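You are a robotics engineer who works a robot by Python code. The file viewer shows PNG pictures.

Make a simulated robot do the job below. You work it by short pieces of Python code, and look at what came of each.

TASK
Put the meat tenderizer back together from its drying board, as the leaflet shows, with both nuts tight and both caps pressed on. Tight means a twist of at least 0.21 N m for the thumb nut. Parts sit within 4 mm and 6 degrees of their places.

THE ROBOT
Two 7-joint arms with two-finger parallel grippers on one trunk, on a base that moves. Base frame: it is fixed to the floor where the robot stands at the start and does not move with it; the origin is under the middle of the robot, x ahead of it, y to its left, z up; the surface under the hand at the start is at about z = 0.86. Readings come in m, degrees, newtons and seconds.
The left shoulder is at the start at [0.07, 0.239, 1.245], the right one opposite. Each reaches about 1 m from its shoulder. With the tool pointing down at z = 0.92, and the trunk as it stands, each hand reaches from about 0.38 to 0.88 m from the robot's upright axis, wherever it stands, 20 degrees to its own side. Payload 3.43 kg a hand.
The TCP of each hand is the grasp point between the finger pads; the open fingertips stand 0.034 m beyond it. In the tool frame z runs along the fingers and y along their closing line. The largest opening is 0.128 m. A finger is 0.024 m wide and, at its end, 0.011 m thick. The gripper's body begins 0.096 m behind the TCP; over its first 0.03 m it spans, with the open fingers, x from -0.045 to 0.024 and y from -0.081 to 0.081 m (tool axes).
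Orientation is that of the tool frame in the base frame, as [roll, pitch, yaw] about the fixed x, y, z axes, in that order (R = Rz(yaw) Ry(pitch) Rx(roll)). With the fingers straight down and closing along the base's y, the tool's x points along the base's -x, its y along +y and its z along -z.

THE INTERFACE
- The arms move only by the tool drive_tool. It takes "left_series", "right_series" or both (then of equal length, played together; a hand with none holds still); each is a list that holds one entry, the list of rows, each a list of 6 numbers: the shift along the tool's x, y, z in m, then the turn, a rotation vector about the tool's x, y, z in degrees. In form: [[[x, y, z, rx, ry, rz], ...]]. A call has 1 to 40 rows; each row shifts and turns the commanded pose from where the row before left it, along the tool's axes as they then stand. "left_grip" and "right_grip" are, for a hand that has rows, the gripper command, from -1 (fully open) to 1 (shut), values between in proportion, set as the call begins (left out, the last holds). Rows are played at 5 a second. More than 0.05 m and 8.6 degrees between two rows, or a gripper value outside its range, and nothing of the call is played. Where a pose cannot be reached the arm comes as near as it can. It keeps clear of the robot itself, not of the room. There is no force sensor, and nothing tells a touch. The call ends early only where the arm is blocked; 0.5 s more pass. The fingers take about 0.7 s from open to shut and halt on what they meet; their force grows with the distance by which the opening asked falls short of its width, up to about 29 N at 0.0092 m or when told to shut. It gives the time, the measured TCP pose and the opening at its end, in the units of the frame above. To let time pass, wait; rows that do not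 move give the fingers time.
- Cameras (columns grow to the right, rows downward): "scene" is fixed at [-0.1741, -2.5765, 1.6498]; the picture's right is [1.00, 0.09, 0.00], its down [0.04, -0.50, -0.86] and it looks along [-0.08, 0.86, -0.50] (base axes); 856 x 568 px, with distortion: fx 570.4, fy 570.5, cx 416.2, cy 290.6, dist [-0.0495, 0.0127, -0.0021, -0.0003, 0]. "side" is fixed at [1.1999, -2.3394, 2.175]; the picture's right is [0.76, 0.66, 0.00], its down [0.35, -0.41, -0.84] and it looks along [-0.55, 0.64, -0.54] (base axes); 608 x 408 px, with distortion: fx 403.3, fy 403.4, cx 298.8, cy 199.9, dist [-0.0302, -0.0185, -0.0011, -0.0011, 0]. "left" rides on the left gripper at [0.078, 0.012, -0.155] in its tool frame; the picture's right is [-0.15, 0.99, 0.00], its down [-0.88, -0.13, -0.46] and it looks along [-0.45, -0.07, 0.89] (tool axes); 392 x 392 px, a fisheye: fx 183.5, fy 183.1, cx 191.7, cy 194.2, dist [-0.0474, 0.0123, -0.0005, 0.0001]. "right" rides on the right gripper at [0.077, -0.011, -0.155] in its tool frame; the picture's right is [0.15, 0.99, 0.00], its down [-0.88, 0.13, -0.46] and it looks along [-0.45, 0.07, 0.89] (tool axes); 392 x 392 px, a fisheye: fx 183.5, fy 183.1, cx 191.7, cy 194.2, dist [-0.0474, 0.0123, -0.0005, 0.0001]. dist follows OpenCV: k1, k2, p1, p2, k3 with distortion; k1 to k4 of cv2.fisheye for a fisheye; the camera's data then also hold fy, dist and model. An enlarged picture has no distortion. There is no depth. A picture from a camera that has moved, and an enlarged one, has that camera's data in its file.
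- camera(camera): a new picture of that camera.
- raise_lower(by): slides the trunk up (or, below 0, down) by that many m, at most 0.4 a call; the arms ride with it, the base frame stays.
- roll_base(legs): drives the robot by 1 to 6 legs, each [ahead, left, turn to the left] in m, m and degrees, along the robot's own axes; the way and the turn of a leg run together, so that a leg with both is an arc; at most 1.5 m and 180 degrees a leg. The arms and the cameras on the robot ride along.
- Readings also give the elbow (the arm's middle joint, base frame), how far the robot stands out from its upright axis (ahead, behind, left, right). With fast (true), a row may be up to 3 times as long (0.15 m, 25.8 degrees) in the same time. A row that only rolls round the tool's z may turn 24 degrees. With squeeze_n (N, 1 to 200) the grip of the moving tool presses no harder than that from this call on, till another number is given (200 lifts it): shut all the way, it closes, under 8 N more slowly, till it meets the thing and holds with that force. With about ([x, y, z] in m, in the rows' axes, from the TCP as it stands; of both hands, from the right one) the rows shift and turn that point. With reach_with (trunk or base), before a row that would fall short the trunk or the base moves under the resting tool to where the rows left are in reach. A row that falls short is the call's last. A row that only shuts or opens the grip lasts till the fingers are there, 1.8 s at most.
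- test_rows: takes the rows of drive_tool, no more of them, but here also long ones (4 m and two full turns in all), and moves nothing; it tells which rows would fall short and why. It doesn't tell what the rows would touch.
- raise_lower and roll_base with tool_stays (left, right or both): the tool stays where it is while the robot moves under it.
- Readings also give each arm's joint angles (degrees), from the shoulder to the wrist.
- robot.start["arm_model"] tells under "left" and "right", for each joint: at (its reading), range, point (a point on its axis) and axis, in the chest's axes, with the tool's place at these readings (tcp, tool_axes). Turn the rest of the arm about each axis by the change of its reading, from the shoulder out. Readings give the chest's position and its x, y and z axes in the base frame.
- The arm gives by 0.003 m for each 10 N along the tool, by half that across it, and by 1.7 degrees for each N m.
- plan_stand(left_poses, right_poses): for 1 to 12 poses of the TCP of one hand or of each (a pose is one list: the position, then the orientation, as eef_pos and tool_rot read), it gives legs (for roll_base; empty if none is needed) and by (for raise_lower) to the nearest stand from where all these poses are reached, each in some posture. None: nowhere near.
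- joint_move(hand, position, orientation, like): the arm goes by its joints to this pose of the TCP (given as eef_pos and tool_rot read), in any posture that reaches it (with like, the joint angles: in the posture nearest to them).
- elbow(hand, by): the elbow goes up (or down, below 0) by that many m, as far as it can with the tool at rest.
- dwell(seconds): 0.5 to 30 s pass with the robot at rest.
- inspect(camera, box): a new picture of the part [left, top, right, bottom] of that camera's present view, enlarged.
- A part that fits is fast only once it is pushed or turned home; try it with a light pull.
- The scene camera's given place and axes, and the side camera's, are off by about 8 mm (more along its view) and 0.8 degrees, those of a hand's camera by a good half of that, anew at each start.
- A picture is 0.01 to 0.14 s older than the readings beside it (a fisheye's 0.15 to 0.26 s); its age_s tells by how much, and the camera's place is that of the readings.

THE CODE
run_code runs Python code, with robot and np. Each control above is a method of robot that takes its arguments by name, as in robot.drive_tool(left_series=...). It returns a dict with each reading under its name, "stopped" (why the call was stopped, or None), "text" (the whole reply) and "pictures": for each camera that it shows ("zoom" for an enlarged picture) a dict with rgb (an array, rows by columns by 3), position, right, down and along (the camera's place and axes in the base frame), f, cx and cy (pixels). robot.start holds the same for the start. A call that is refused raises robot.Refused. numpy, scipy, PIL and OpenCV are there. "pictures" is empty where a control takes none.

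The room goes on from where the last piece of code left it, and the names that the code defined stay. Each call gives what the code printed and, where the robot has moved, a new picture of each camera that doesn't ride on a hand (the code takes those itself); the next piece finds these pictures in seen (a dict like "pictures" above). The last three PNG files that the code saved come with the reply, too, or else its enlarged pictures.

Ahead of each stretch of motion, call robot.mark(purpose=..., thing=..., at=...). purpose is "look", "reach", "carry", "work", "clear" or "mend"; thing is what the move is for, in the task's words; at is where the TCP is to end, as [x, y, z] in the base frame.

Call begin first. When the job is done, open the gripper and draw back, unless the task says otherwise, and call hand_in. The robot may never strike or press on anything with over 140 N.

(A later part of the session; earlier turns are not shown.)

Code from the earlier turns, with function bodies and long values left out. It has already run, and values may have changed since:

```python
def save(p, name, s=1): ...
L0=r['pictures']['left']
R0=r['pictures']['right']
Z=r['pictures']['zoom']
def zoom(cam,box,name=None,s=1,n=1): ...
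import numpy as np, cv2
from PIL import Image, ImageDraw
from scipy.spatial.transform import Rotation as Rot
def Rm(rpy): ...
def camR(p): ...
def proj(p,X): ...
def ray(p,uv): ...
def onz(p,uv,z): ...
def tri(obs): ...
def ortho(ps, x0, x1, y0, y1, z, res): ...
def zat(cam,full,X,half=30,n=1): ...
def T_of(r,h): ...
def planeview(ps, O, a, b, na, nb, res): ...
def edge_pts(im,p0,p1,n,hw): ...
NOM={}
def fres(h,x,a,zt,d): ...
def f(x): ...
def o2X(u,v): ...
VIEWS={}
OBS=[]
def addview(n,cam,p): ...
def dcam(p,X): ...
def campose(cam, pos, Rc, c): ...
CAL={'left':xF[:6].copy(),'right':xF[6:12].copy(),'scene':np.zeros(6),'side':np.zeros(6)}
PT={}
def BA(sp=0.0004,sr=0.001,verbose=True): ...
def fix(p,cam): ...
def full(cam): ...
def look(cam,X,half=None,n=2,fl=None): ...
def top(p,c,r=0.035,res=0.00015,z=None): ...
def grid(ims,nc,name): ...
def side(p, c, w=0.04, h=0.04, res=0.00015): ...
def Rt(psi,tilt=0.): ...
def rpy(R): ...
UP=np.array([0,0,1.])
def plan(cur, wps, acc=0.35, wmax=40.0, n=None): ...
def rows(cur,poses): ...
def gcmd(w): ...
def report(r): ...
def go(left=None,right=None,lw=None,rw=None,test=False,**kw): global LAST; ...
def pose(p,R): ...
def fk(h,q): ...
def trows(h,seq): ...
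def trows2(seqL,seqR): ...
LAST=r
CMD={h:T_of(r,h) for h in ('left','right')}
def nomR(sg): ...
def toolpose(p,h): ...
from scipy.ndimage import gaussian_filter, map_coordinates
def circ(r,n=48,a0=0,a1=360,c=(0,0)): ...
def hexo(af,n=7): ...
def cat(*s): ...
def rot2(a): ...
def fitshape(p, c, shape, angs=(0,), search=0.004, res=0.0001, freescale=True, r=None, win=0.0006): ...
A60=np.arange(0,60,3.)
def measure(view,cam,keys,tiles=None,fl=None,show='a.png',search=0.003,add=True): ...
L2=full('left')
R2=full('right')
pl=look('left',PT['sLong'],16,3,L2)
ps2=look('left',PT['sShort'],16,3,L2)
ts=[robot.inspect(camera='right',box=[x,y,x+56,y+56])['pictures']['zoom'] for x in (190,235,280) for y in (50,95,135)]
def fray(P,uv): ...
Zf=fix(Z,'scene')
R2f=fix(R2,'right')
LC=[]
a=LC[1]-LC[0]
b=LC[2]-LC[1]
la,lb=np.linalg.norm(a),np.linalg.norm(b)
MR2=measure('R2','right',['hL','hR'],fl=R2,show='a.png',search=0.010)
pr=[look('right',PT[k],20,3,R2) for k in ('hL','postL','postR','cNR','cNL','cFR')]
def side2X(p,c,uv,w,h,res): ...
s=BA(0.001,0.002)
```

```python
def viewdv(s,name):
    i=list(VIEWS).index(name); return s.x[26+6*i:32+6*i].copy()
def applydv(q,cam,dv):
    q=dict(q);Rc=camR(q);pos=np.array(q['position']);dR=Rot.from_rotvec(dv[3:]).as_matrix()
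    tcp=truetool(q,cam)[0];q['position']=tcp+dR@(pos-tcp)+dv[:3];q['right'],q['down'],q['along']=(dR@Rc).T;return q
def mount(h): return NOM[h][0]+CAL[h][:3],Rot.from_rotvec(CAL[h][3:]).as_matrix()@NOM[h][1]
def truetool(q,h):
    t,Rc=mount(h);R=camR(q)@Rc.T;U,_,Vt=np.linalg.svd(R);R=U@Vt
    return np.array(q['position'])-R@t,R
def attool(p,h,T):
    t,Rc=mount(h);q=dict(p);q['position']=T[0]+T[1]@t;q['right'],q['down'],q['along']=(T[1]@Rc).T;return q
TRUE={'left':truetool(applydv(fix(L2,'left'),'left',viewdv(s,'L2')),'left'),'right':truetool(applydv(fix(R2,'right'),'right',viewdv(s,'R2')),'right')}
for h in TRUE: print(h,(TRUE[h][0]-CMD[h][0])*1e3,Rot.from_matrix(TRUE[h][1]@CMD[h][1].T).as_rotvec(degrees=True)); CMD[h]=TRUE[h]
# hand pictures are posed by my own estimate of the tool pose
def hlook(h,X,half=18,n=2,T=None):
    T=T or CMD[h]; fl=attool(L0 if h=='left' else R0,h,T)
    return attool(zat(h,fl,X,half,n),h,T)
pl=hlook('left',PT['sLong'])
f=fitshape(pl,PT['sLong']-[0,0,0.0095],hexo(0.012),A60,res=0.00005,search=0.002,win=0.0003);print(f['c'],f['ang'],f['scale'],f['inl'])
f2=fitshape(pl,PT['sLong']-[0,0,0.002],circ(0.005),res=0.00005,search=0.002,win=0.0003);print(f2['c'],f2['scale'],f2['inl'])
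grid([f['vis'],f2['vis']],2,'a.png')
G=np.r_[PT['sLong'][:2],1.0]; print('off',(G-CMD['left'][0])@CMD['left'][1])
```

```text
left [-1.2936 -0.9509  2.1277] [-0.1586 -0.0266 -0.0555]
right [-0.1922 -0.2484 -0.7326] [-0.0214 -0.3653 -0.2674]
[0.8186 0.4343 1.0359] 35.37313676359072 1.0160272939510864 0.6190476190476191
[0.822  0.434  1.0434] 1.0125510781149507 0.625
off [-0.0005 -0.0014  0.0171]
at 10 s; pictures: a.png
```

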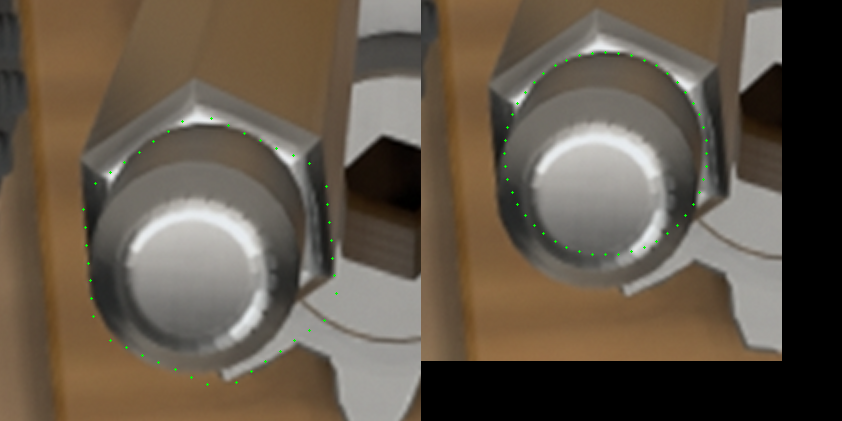

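```python
AZ=5.0; R1=Rt(AZ,12); Pg=G-R1@np.array([0,0,0.015])
def grip(w=0,h='left',**kw):
    global LAST
    r=robot.drive_tool(**{h+'_series':[[[0.]*6]],h+'_grip':gcmd(w)},**kw); LAST=r
    print('grip',r[h+'_gripper_width'],r['stopped'],r['t']); return r
def mk(p,t,at): robot.mark(purpose=p,thing=t,at=[float(v) for v in at])
r=go(left=[(Pg,R1,0.05)])
r=grip(0)
pl=hlook('left',PT['sLong']); Image.fromarray(top(pl,PT['sLong']-[0,0,0.0095],0.016,0.00005)).save('a.png')
```

```text
1 rows
left [0.8165 0.4338 1.013 ] err mm [-1.  -0.2 -1.7] deg [0.19 0.02 0.34] w 0.0362 [97.4, 75.0, -100.6, 79.9, -93.0, 76.1, 25.8]
right [ 0.4551 -0.351   0.9791] err mm [ 0.3 -0.8 -0.2] deg [-0.02  0.04  0.  ] w 0.1281 [32.6, 75.8, -68.7, 134.7, -42.5, -1.1, -81.9]
t 10.9 stopped None chest [0.0706, -0.0581, 1.2519]
grip 0.012 None 11.4
at 11 s; pictures: scene, side, a.png
```

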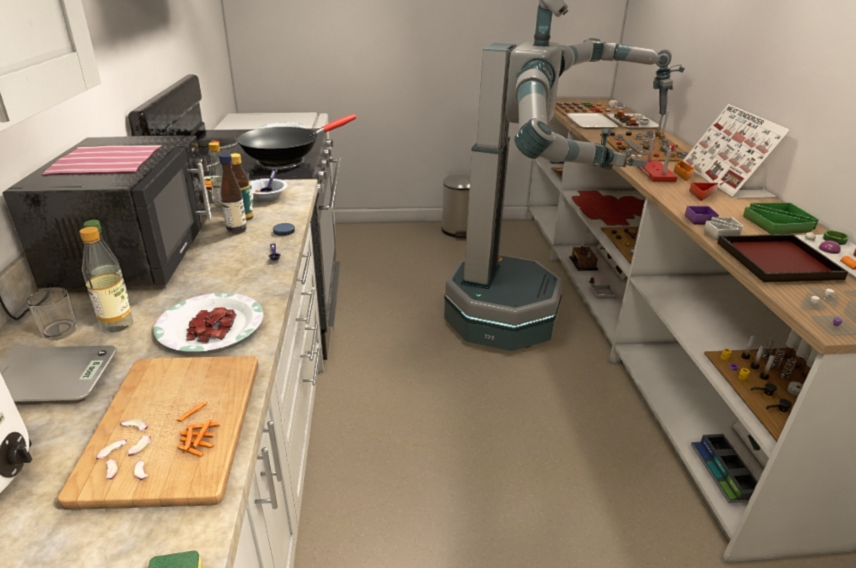

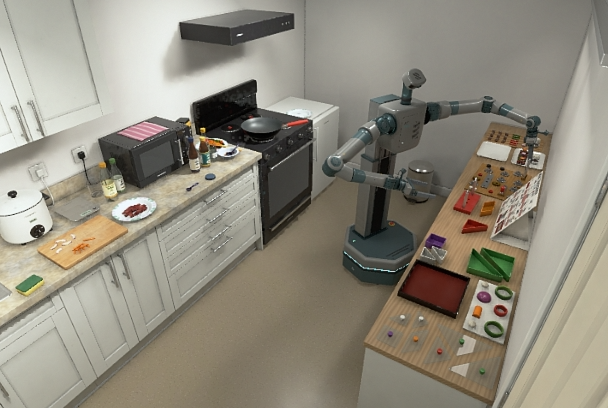

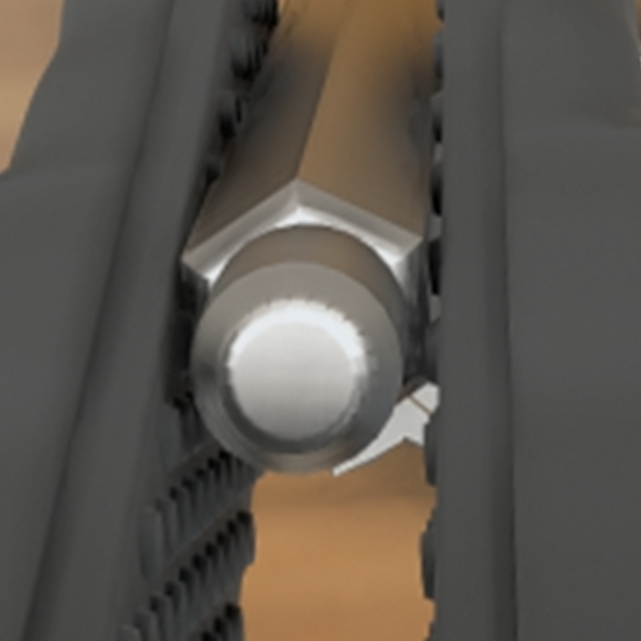

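```python
off=Pg-G
H=np.r_[PT['hL'][:2],1.0+0.030]+off
mk('carry','long shaft',H)
wl=[(Pg+[0,0,0.045],R1,0.07,0.012),(np.array([0.765,0.41,Pg[2]+0.085]),R1,0.2,0.04),(np.array([0.705,-0.115,Pg[2]+0.08]),R1,0.22,0.04),(H+[0,0,0.025],R1,0.15,0.015),(H,R1,0.06)]
r=go(left=wl)
def rl(X,half=18,n=2): return hlook('right',X,half,n)
c=PT['hL']+[0,0,0.01]
pl=hlook('left',c);prr=rl(c);pS=look('scene',c,n=4)
grid([side(prr,c,0.025,0.035,0.0001),side(pS,c,0.025,0.035,0.0001),top(pl,PT['hL'],0.035,0.0001)],3,'a.png')
save(full('left'),'b.png',2)
```

```text
23 rows
left [ 0.6445 -0.1284  1.0426] err mm [ 0.9 -0.3 -2.1] deg [ 0.22 -0.28  0.04] w 0.012 [99.4, 25.8, -97.3, 112.0, -95.3, 87.4, 106.2]
right [ 0.4543 -0.3518  0.9788] err mm [-0.5 -1.6 -0.5] deg [0.14 0.06 0.28] w 0.1281 [35.1, 76.4, -70.8, 135.4, -41.9, -1.6, -81.7]
t 17.4 stopped None chest [0.0695, -0.0611, 1.2445]
at 17 s; pictures: scene, side, b.png
```

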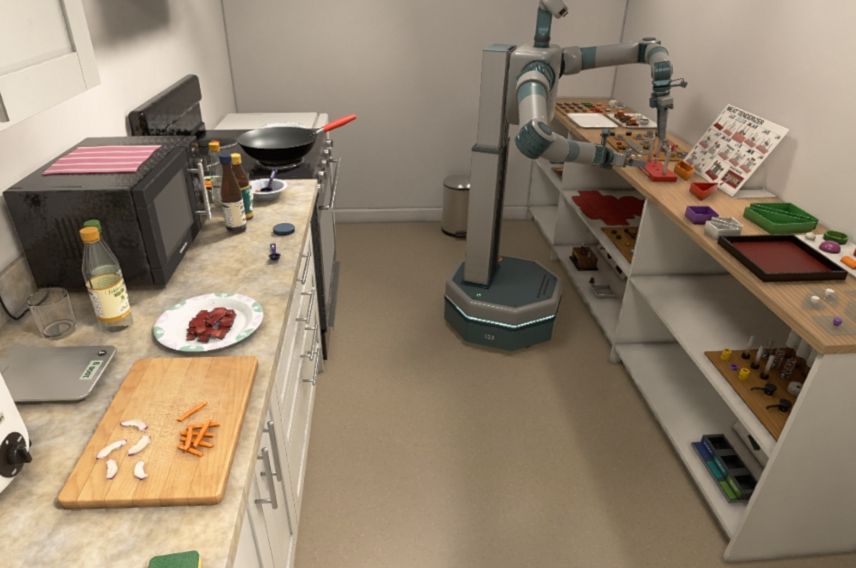

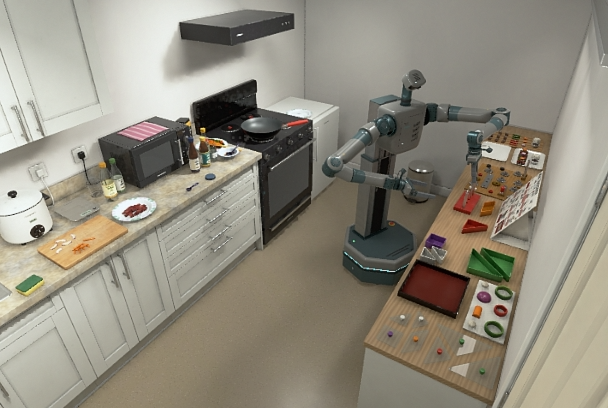

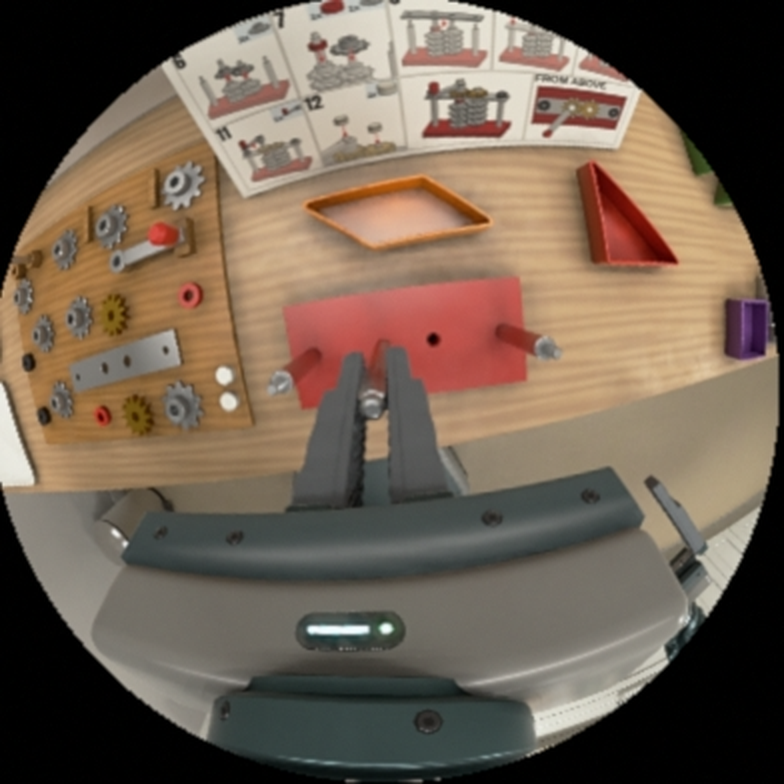

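View /workdir/runs/start0/a.png

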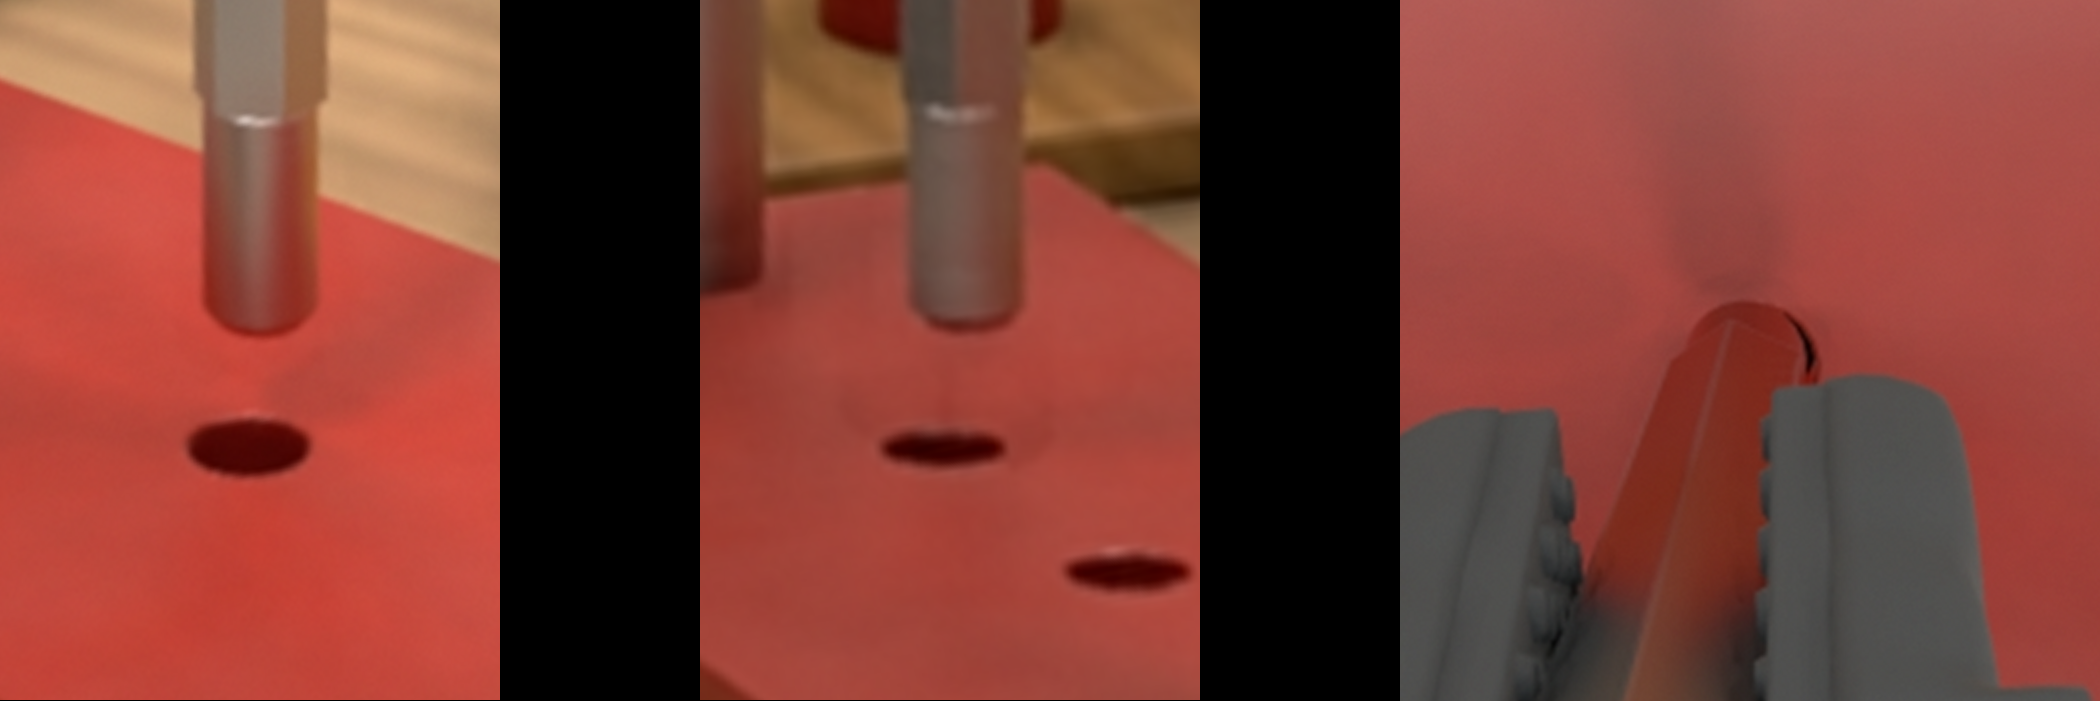

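```python
def lat(p,c):
    d=np.array(c,float)-p['position'];d[2]=0;d/=np.linalg.norm(d);return np.array([d[1],-d[0],0])
def cylmid(p,c,r,hh=0.004,search=0.005,tol=0.0005):
    # lateral place of an upright cylinder's middle, relative to c
    w=r+search+0.002;res=0.00005;im=side(p,c,w,hh,res).astype(float)
    g=np.linalg.norm(gaussian_filter(im,(1,2,0),order=(0,1,0)),axis=2).mean(0);n=len(g);best=(-1,)
    for i in range(n):
        for j in range(i+int((2*r-tol)/res),min(i+int((2*r+tol)/res)+1,n)):
            if abs((i+j)/2*res-w)<=search and np.sqrt(g[i])+np.sqrt(g[j])>best[0]: best=(np.sqrt(g[i])+np.sqrt(g[j]),i,j)
    return (best[1]+best[2])/2*res-w,(best[2]-best[1])*res
def foot(hole,zoff):
    c=PT[hole]+[0,0,0.01];A=[];b=[];W=[];vis=[]
    for nm,p,w in (('right',rl(c),1),('scene',look('scene',c,n=5),0.7),('side',look('side',c,n=5),0.4)):
        f=fitshape(p,PT[hole],circ(0.0061),search=0.004,win=0.001);a=lat(p,c)
        m,d=cylmid(p,PT[hole]+[0,0,zoff],0.0057);hm=(f['c']-PT[hole])@a
        print(nm,'hole',((f['c']-PT[hole])*1e3).round(2),'lat %.2f shaft %.2f dia %.2f'%(hm*1e3,m*1e3,d*1e3));A.append(a[:2]*w);b.append((m-hm)*w);vis.append(side(p,c,0.025,0.035,0.0001))
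    x=np.linalg.lstsq(np.array(A),np.array(b),rcond=None)[0];print('offset mm',x*1e3,'res',(np.array(A)@x-b)*1e3);grid(vis,3,'a.png');return x
dxy=foot('hL',0.022)
L3=full('left')
ML3=measure('L3','left',['hR','sp2','b4','g1','ph4','ph3','crank','b8','g2'],fl=L3,show='b.png',search=0.004)
p,R=toolpose(L3,'left');print(((p-CMD['left'][0])*1e3).round(1),Rot.from_matrix(R@CMD['left'][1].T).as_rotvec(degrees=True))
pl=hlook('left',PT['sLong']-G+H-off);Image.fromarray(top(pl,PT['sLong']-G+H-off-[0,0,0.0095],0.016,0.00005)).save('c.png')
```

```text
right hole [0.37 0.66 0.  ] lat -0.19 shaft 0.95 dia 11.40
scene hole [-0.3   1.45  0.  ] lat -0.75 shaft 1.53 dia 11.45
side hole [ 0.15 -0.79  0.  ] lat -0.05 shaft -4.12 dia 11.75
offset mm [-0.5307 -2.9889] res [ 0.5669 -1.2732  1.1323]
hR [0.76 2.27] ang 0.0 sc 1.012 inl 0.85
sp2 [0.81 2.1 ] ang 25.7 sc 1.005 inl 1.00
b4 [1.21 1.83] ang 58.3 sc 1.008 inl 1.00
g1 [1.19 1.61] ang 30.2 sc 1.007 inl 1.00
ph4 [1.15 1.42] ang -0.0 sc 0.964 inl 0.92
ph3 [1.2  0.96] ang 0.0 sc 0.972 inl 1.00
crank [0.77 1.94] ang 35.0 sc 1.002 inl 1.00
b8 [0.67 2.01] ang 29.9 sc 1.003 inl 1.00
g2 [1.   2.09] ang 42.3 sc 1.006 inl 1.00
[ 1.4  1.9 -2.8] [ 0.2866 -0.3329 -0.0213]
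at 17 s; pictures: a.png, b.png, c.png
```

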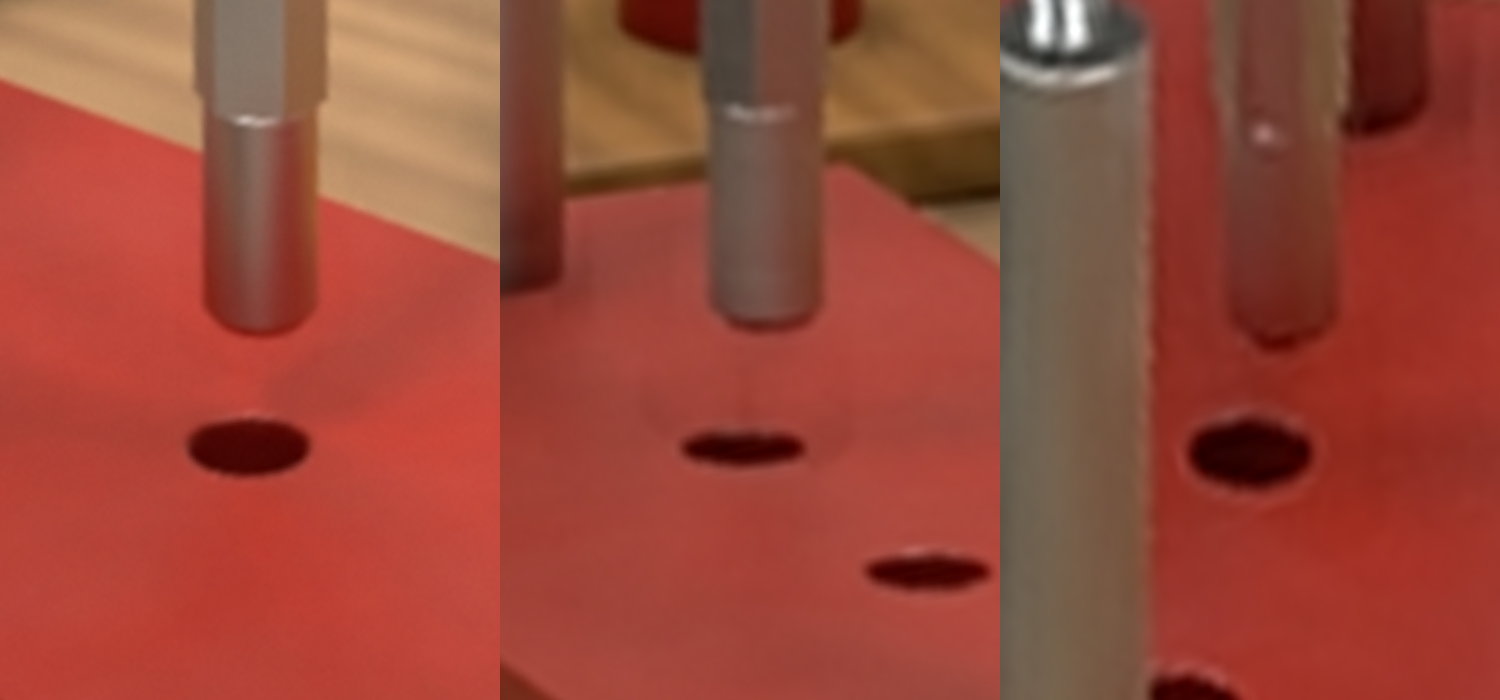

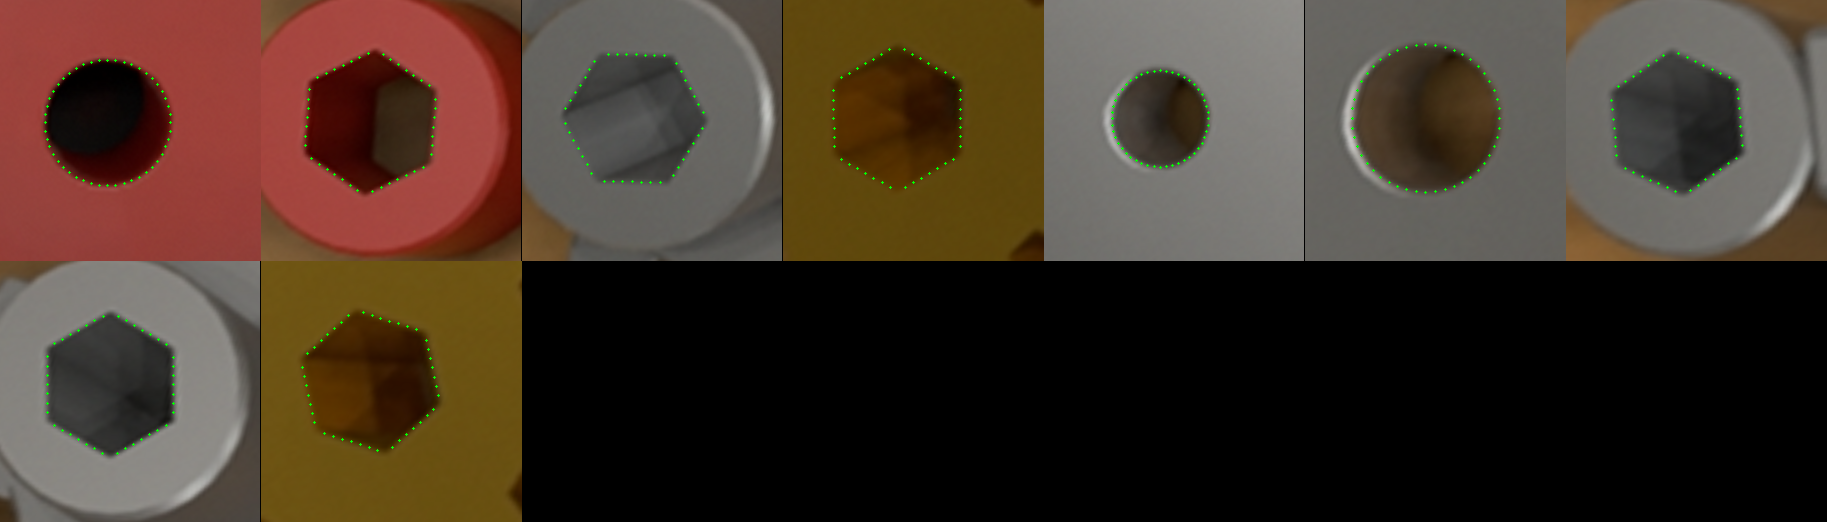

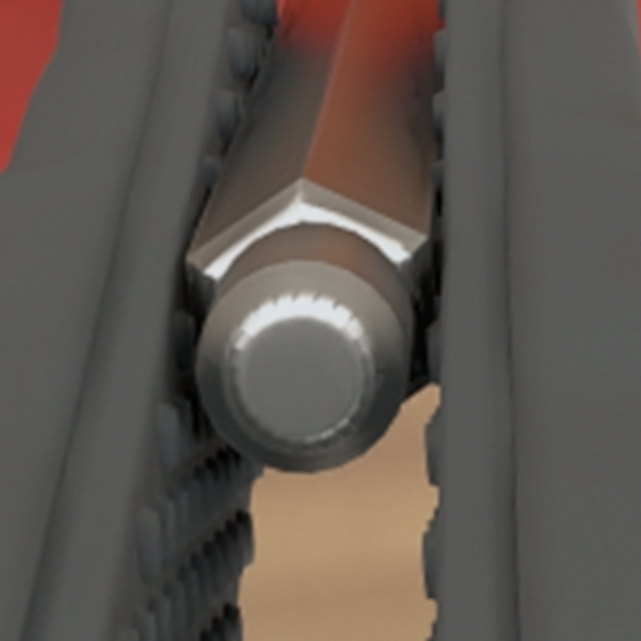

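```python
def about(T,c,rv):
    dR=Rot.from_rotvec(rv,degrees=True).as_matrix();return c+dR@(T[0]-c),dR@T[1]
ft=PT['hL']+[0.003,0.0017,0.013]
p1,Q1=about(CMD['left'],ft,[-0.25,0.3,0]); p1=p1+[-0.0029,-0.00165,0]
mk('carry','long shaft',p1-[0,0,0.035])
r=go(left=[(p1-[0,0,0.005],Q1,0.02),(p1-[0,0,0.016],Q1,0.02),(p1-[0,0,0.035],Q1,0.03)])
c=PT['hL']+[0,0,0.01]
def sides(c,w=0.03,h=0.04,res=0.0001,name='a.png',cams=('right','scene','side')):
    ims=[]
    for cam in cams:
        if cam=='right':
            zs=np.arange(-h+0.03,h,0.06) if h>0.045 else [0]
            p=[rl(c+[0,0,z],18 if w<0.04 else 26) for z in zs]
        else: p=look(cam,c,n=3)
        ims.append(side(p,c,w,h,res))
    grid(ims,len(ims),name)
sides(PT['hL']+[0,0,0.075],0.04,0.1,0.00016)
```

```text
8 rows
left [ 0.6427 -0.1292  1.0083] err mm [ 1.3 -0.1 -1.4] deg [ 0.53 -0.08  0.06] w 0.012 [96.3, 25.4, -98.8, 112.0, -98.4, 85.9, 107.0]
right [ 0.4543 -0.3519  0.9787] err mm [-0.5 -1.7 -0.6] deg [0.13 0.04 0.19] w 0.1281 [35.1, 76.4, -70.8, 135.4, -41.9, -1.6, -81.7]
t 19.2 stopped None chest [0.0695, -0.0612, 1.2445]
at 19 s; pictures: scene, side, a.png
```

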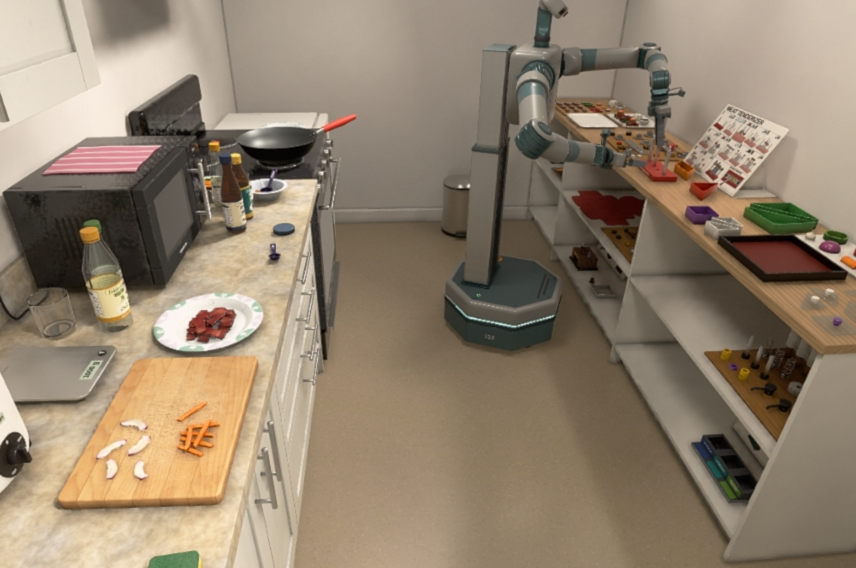

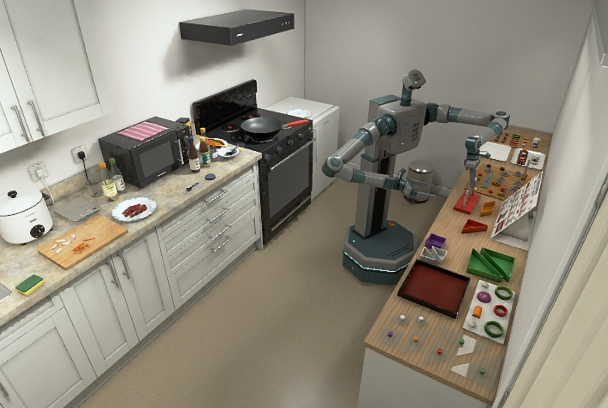

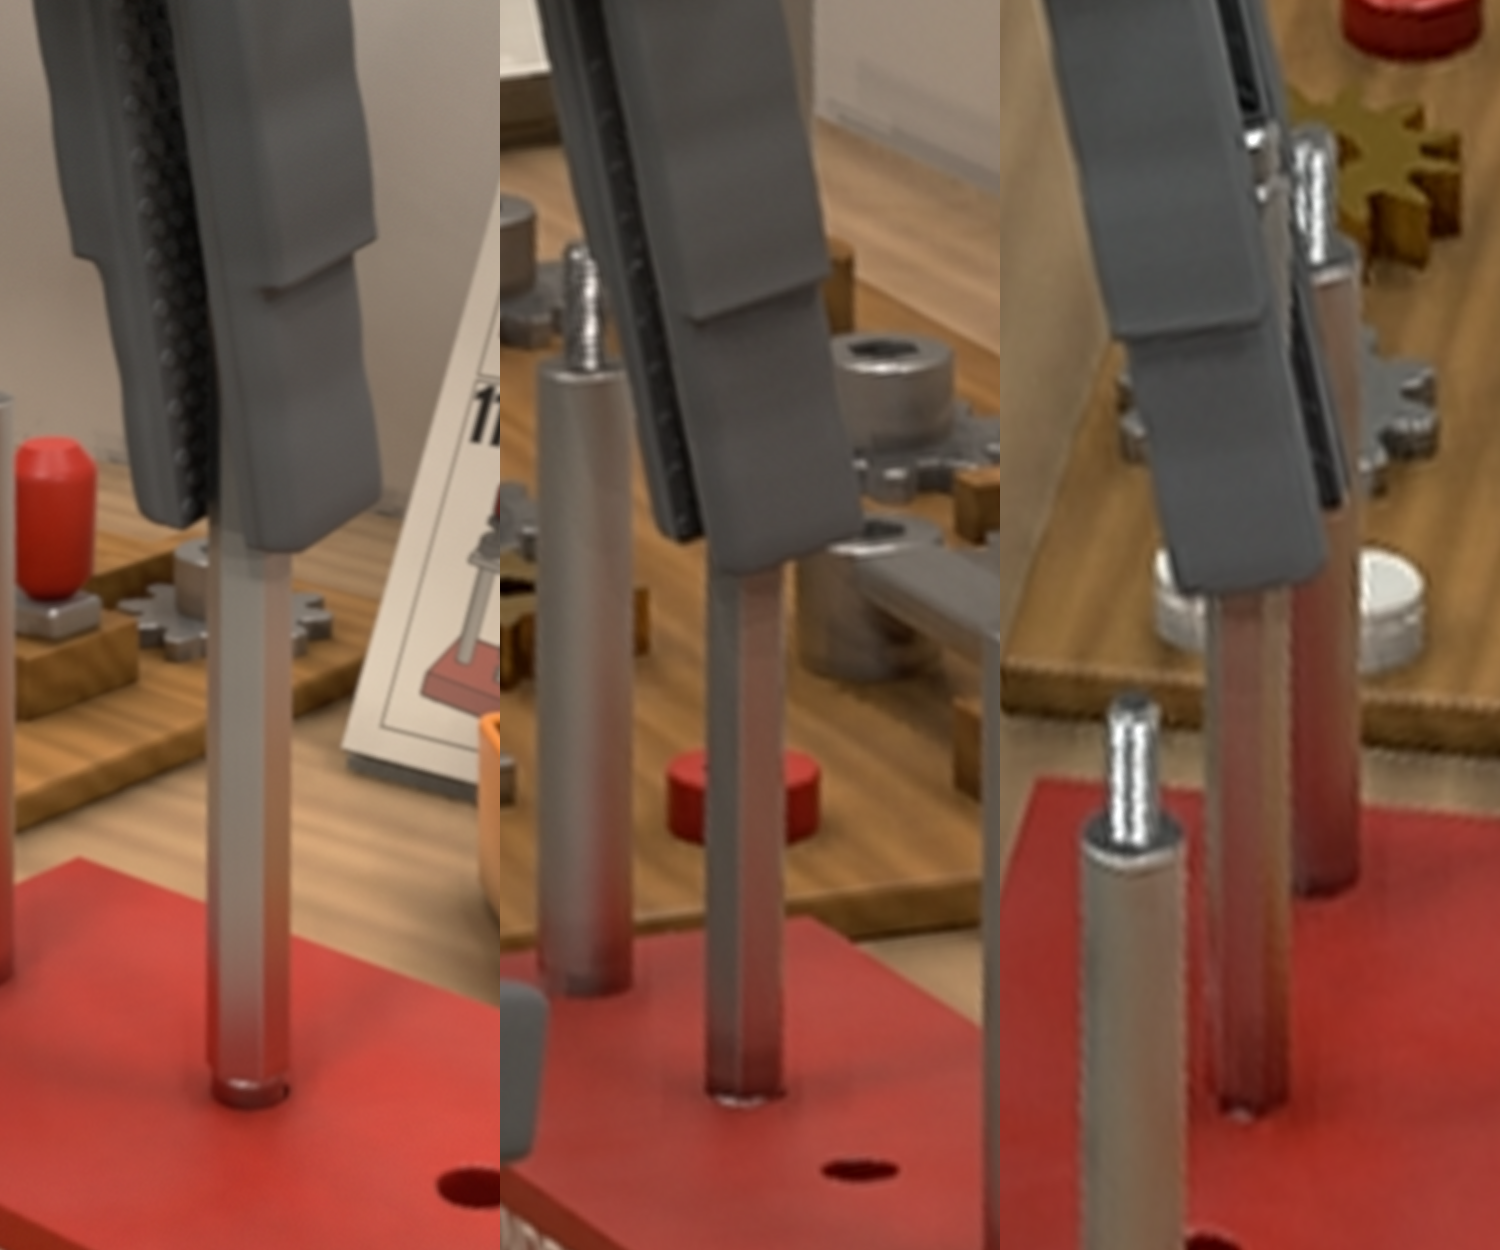

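```python
sides(PT['hL']+[0,0,0.005],0.02,0.02,0.00007)
print(full('left')['position'])
```

```text
[ 0.6878 -0.1369  1.1758]
at 19 s; pictures: a.png
```

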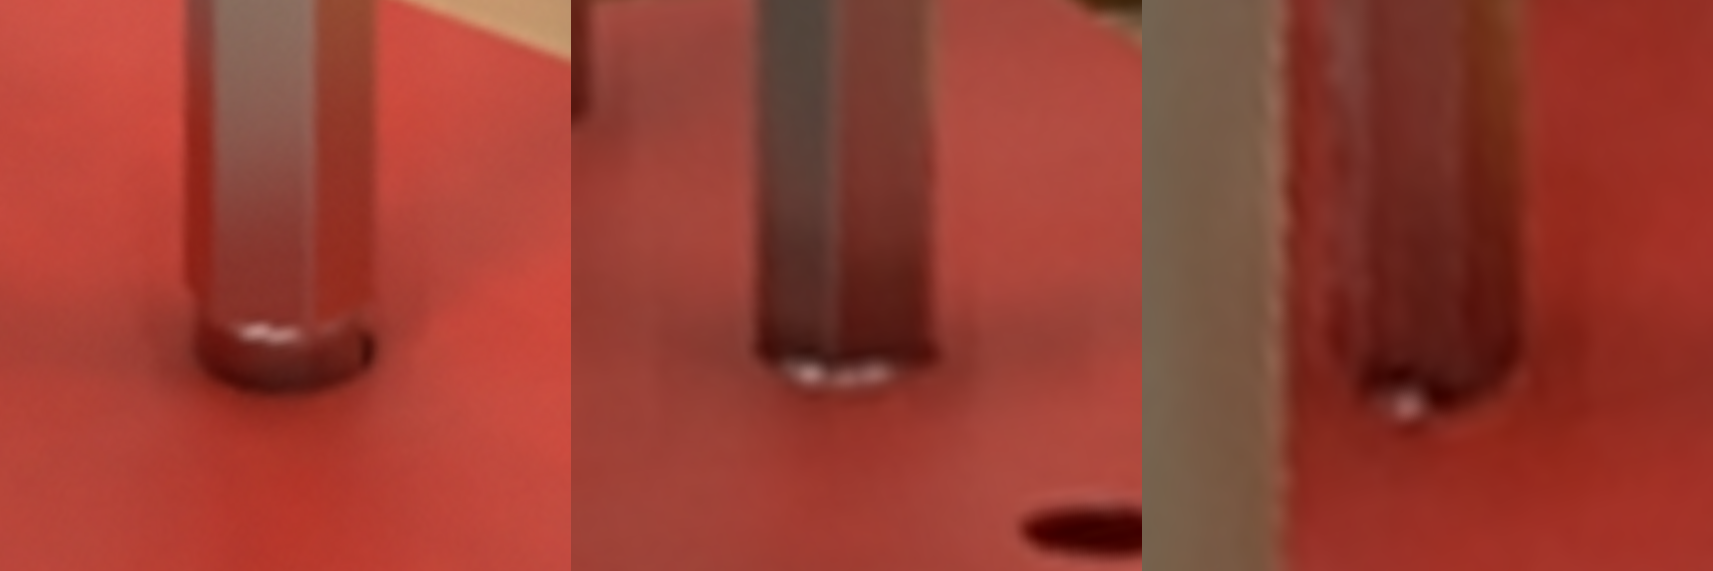

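```python
def go(left=None,right=None,lw=None,rw=None,test=False,rest=2,pre=0,**kw):
    global LAST
    pk={k:kw.pop(k) for k in ('acc','wmax') if k in kw}
    W={h:w for h,w in (('left',left),('right',right)) if w is not None}
    n=max(len(plan(CMD[h],w,**pk)) for h,w in W.items())
    PS={h:plan(CMD[h],w,n=n,**pk) for h,w in W.items()}
    a={h+'_series':[[[0.]*6]*pre+rows(CMD[h],PS[h])+[[0.]*6]*rest] for h in W}
    if test:
        print(n,'rows'); r=robot.test_rows(**a); print(r['text']); return r
    if lw is not None: a['left_grip']=gcmd(lw)
    if rw is not None: a['right_grip']=gcmd(rw)
    r=robot.drive_tool(**a,**kw)
    for h in W: CMD[h]=PS[h][-1]
    LAST=r; print(n,'rows'); report(r)
    if r['stopped']: print(r['text'])
    return r
p0,Q0=CMD['left']
mk('clear','long shaft',p0+[0,0,0.09])
r=grip(0.030)
G=np.r_[PT['sShort'][:2],0.976]; Pg=G-R1@np.array([0,0,0.015])
mk('reach','short shaft',Pg)
wl=[(p0+[0,0,0.095],Q0,0.15,0.02),(Pg+[0,0,0.11],R1,0.23,0.04),(Pg+[0,0,0.012],R1,0.12)]
r=go(left=wl)
L4=full('left')
ML4=measure('L4','left',['b7','b5','b6','g2','crank','b8','b3'],fl=L4,show='b.png',search=0.004)
p,R=toolpose(L4,'left');print(((p-CMD['left'][0])*1e3).round(1),Rot.from_matrix(R@CMD['left'][1].T).as_rotvec(degrees=True))
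pl=hlook('left',PT['sShort']);Image.fromarray(top(pl,PT['sShort']-[0,0,0.0095],0.016,0.00005)).save('c.png')
sides(PT['hL']+[0,0,0.075],0.04,0.1,0.00016)
```

```text
grip 0.0297 None 19.8
21 rows
left [0.8221 0.3793 1.0033] err mm [0.2 0.6 0.6] deg [ 0.3  -0.07  0.16] w 0.0297 [94.1, 72.3, -97.7, 84.4, -95.1, 76.1, 33.0]
right [ 0.454  -0.3508  0.9785] err mm [-0.8 -0.6 -0.8] deg [0.   0.06 0.1 ] w 0.1281 [33.5, 76.0, -69.4, 134.9, -42.3, -1.3, -81.7]
t 25.3 stopped None chest [0.0712, -0.0588, 1.2488]
b7 [0.37 0.68] ang 51.2 sc 1.007 inl 1.00
b5 [0.34 0.89] ang 44.3 sc 1.005 inl 1.00
b6 [0.69 1.01] ang 46.3 sc 1.005 inl 1.00
g2 [0.6  1.21] ang 41.4 sc 1.002 inl 1.00
crank [0.34 1.06] ang 34.6 sc 1.006 inl 1.00
b8 [0.15 1.13] ang 29.4 sc 0.998 inl 1.00
b3 [-3.5  -2.37] ang 18.0 sc 1.017 inl 0.43
[ 0.   2.5 -0.2] [ 0.2017 -0.1718 -0.1238]
at 25 s; pictures: scene, side, b.png, c.png, a.png
```

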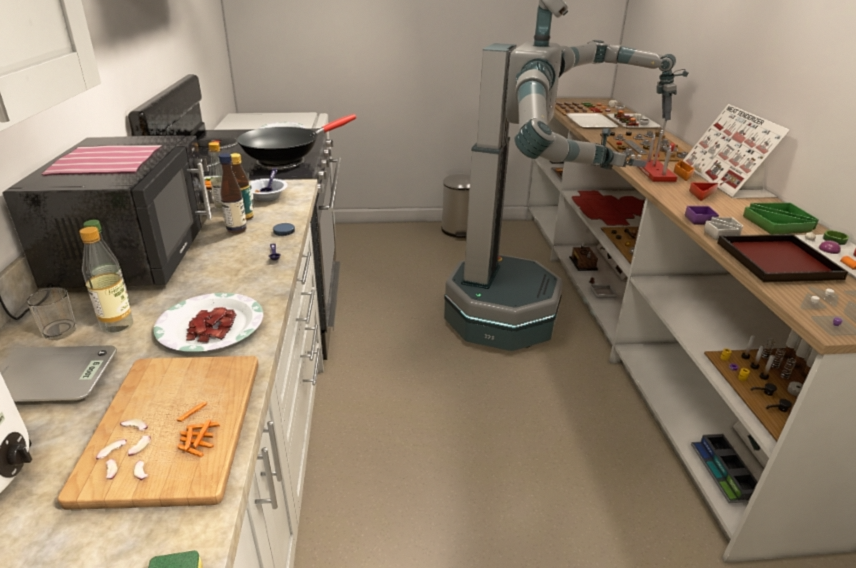

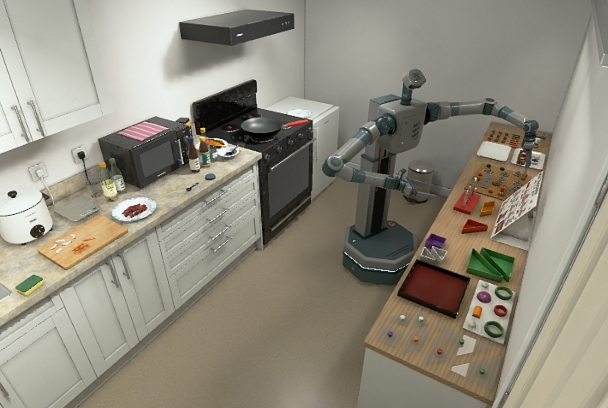

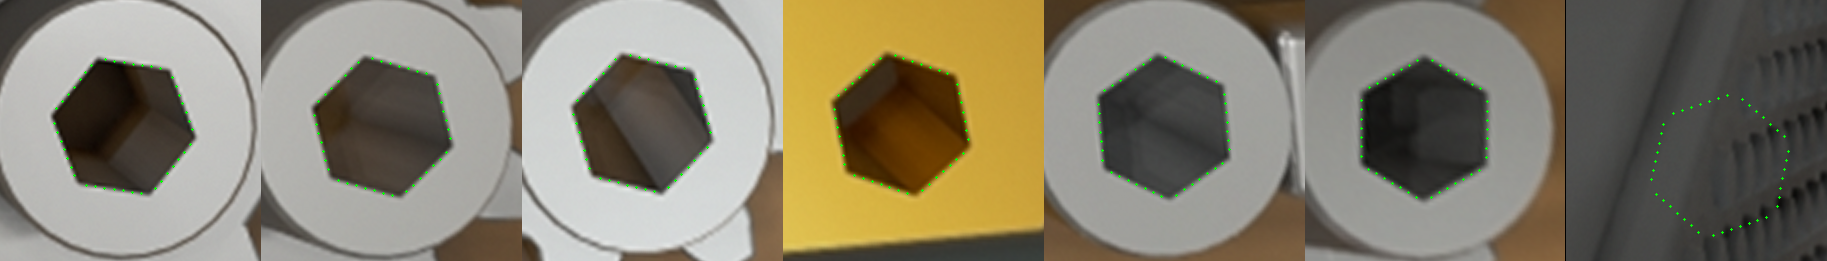

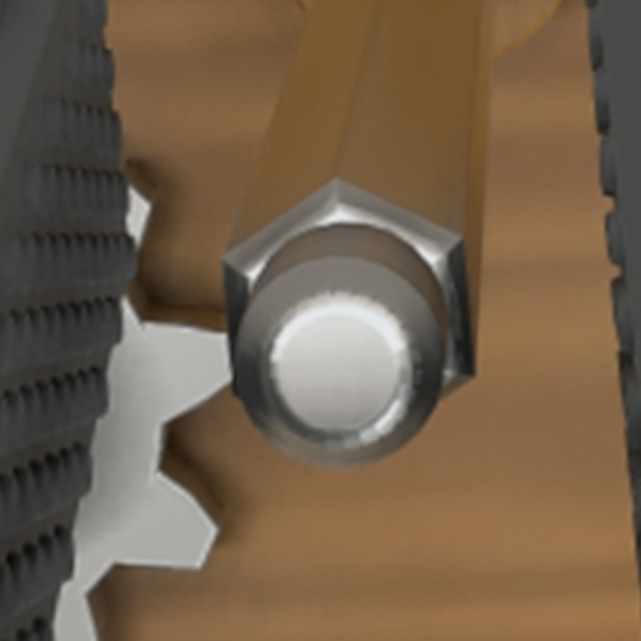

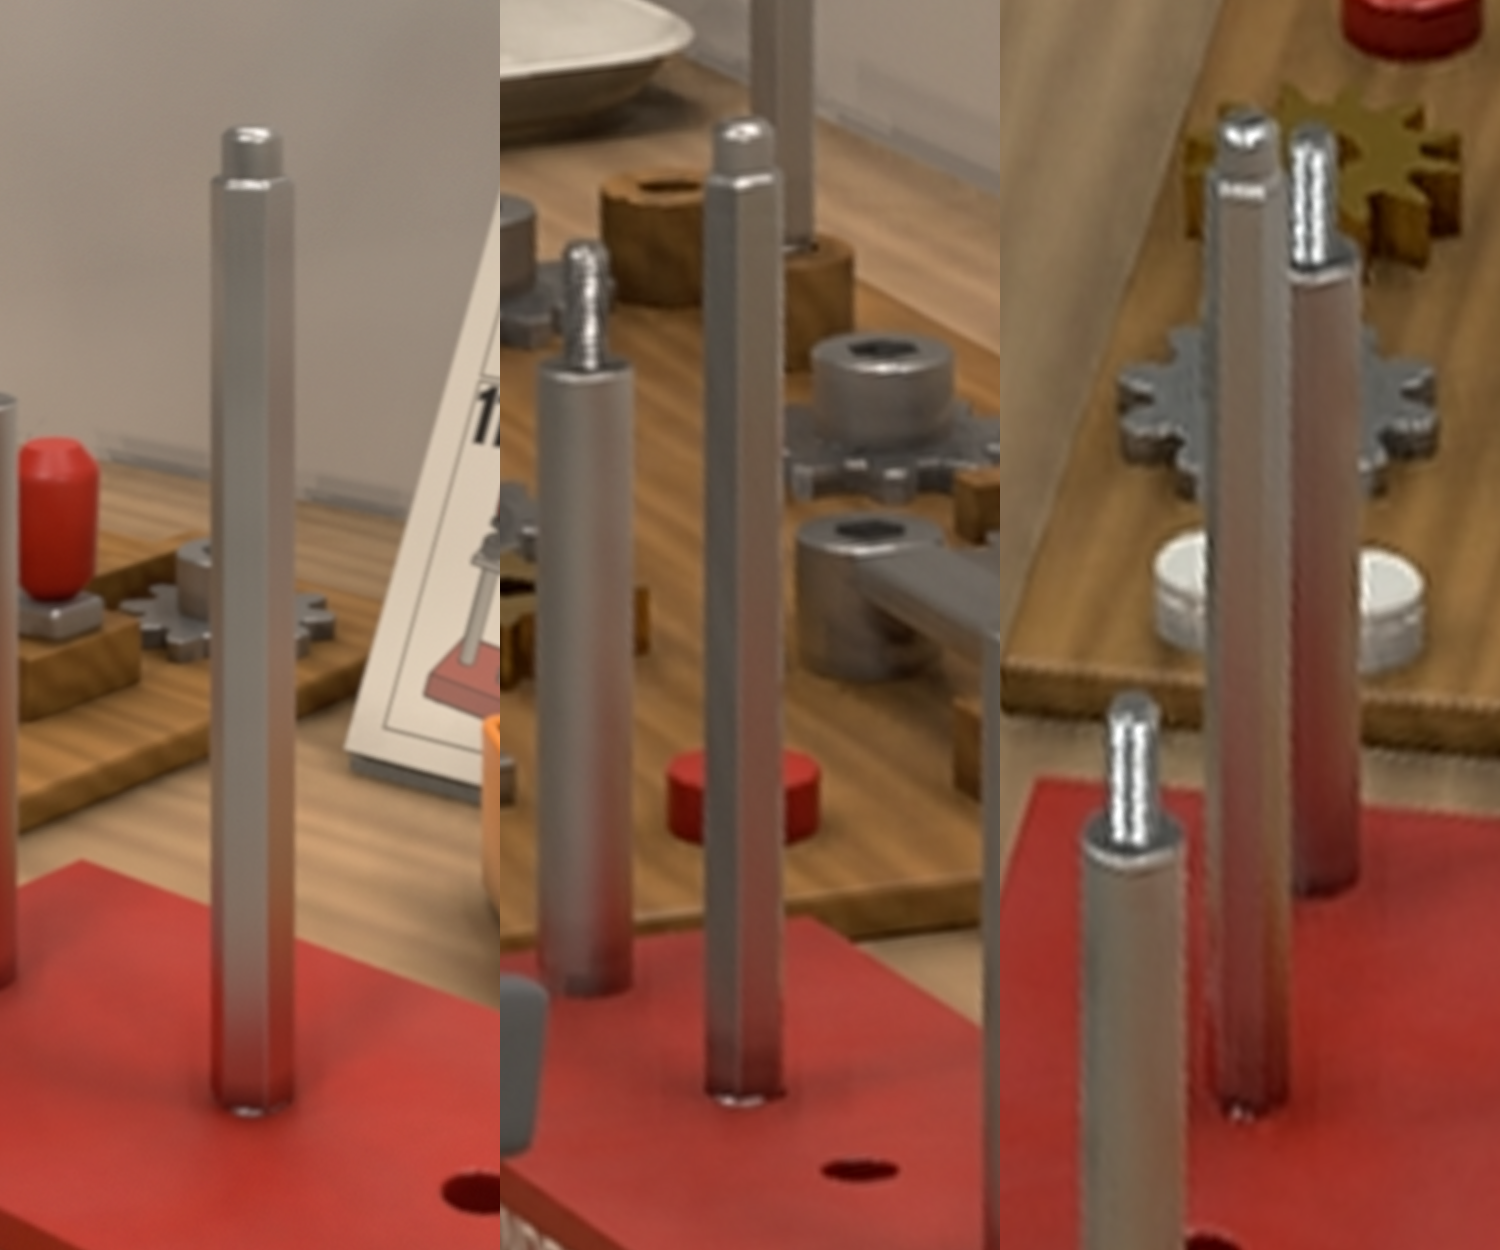

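```python
s=BA(0.001,0.002)
Pg2=Pg+[0,-0.0019,0]
r=go(left=[(Pg2,R1,0.05)],rest=1)
r=grip(0)
R2_=Rt(AZ+15,12)
off=-R2_@np.array([0,0,0.015])
Tg=np.r_[PT['hR'][:2],0.976+0.030]+off
H,QH=about((Tg,R2_),PT['hR']+[0,0,0.013],[-0.25,0.3,0]); H=H+[-0.0029,-0.0022,0]
mk('carry','short shaft',H)
wl=[(Pg2+[0,0,0.045],R1,0.07,0.012),(np.array([0.79,0.33,Pg[2]+0.09]),R1,0.2,0.04),(np.array([0.715,-0.165,Pg[2]+0.085]),QH,0.22,0.04),(H+[0,0,0.025],QH,0.15,0.015),(H,QH,0.06)]
r=go(left=wl)
dxy=foot('hR',0.022)
```

```text
left [ 4.75  2.09 -0.74] [-0.34   0.239 -0.375] sd [0.4  0.26 0.85] [0.049 0.066 0.079]
right [ 1.67 -4.46 -2.79] [-0.091 -0.792 -0.184] sd [0.39 0.27 0.88] [0.054 0.077 0.084]
scene [-1.35 16.44 -4.97] [-0.235 -0.659 -0.191] sd [4.55 5.62 4.7 ] [0.139 0.166 0.136]
side [ 7.73 -6.85 12.08] [ 0.007  0.185 -0.148] sd [5.54 4.88 6.28] [0.146 0.18  0.144]
rms 0.604812328252991 [0.0118 0.0004] []
  L0 [-0.42  0.62  1.41] [-0.069  0.052  0.023]
  R0 [ 0.17  1.25 -0.2 ] [0.082 0.036 0.004]
  S [-0.01  0.07 -0.03] [-0.006 -0.013 -0.005]
  D [ 0.05 -0.04  0.06] [ 0.     0.005 -0.004]
  R1 [ 0.06  0.46 -0.35] [-0.001  0.004 -0.019]
  L1 [-1.23  0.5  -0.2 ] [-0.024 -0.021  0.021]
  L2 [ 0.88 -1.58  0.22] [-0.041 -0.029 -0.065]
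  R2 [ 0.6  -0.32 -2.3 ] [-0.017  0.009 -0.04 ]
  L3 [-0.29 -1.95  0.35] [0.016 0.033 0.026]
  L4 [-0.   -0.17  0.26] [-0.019  0.06   0.049]
2 rows
left [0.8219 0.3777 0.9911] err mm [-0.   0.9  0.4] deg [0.29 0.03 0.06] w 0.0297 [92.8, 72.1, -97.9, 84.5, -95.5, 74.7, 33.4]
right [ 0.454  -0.3508  0.9785] err mm [-0.8 -0.6 -0.8] deg [0.   0.06 0.1 ] w 0.1281 [33.5, 76.0, -69.4, 134.9, -42.3, -1.3, -81.7]
t 26.3 stopped None chest [0.0712, -0.0588, 1.2488]
grip 0.0119 None 26.8
23 rows
left [ 0.6463 -0.176   1.0177] err mm [ 0.7 -1.  -3. ] deg [ 0.27 -0.08  0.12] w 0.012 [94.9, 18.1, -95.8, 103.6, -96.8, 90.8, 120.6]
right [ 0.4545 -0.3516  0.9785] err mm [-0.3 -1.4 -0.8] deg [0.11 0.03 0.19] w 0.1281 [34.5, 76.2, -70.3, 135.2, -42.2, -1.5, -81.7]
t 32.6 stopped None chest [0.0693, -0.0621, 1.2473]
right hole [0.38 0.96 0.  ] lat -0.48 shaft 0.52 dia 11.55
scene hole [-0.27  0.95  0.  ] lat -0.56 shaft -0.45 dia 11.60
side hole [ 0.29 -0.77  0.  ] lat 0.09 shaft 2.55 dia 11.00
offset mm [ 1.0125 -0.0994] res [-0.2645  0.6143 -0.6033]
at 33 s; pictures: scene, side, a.png
```

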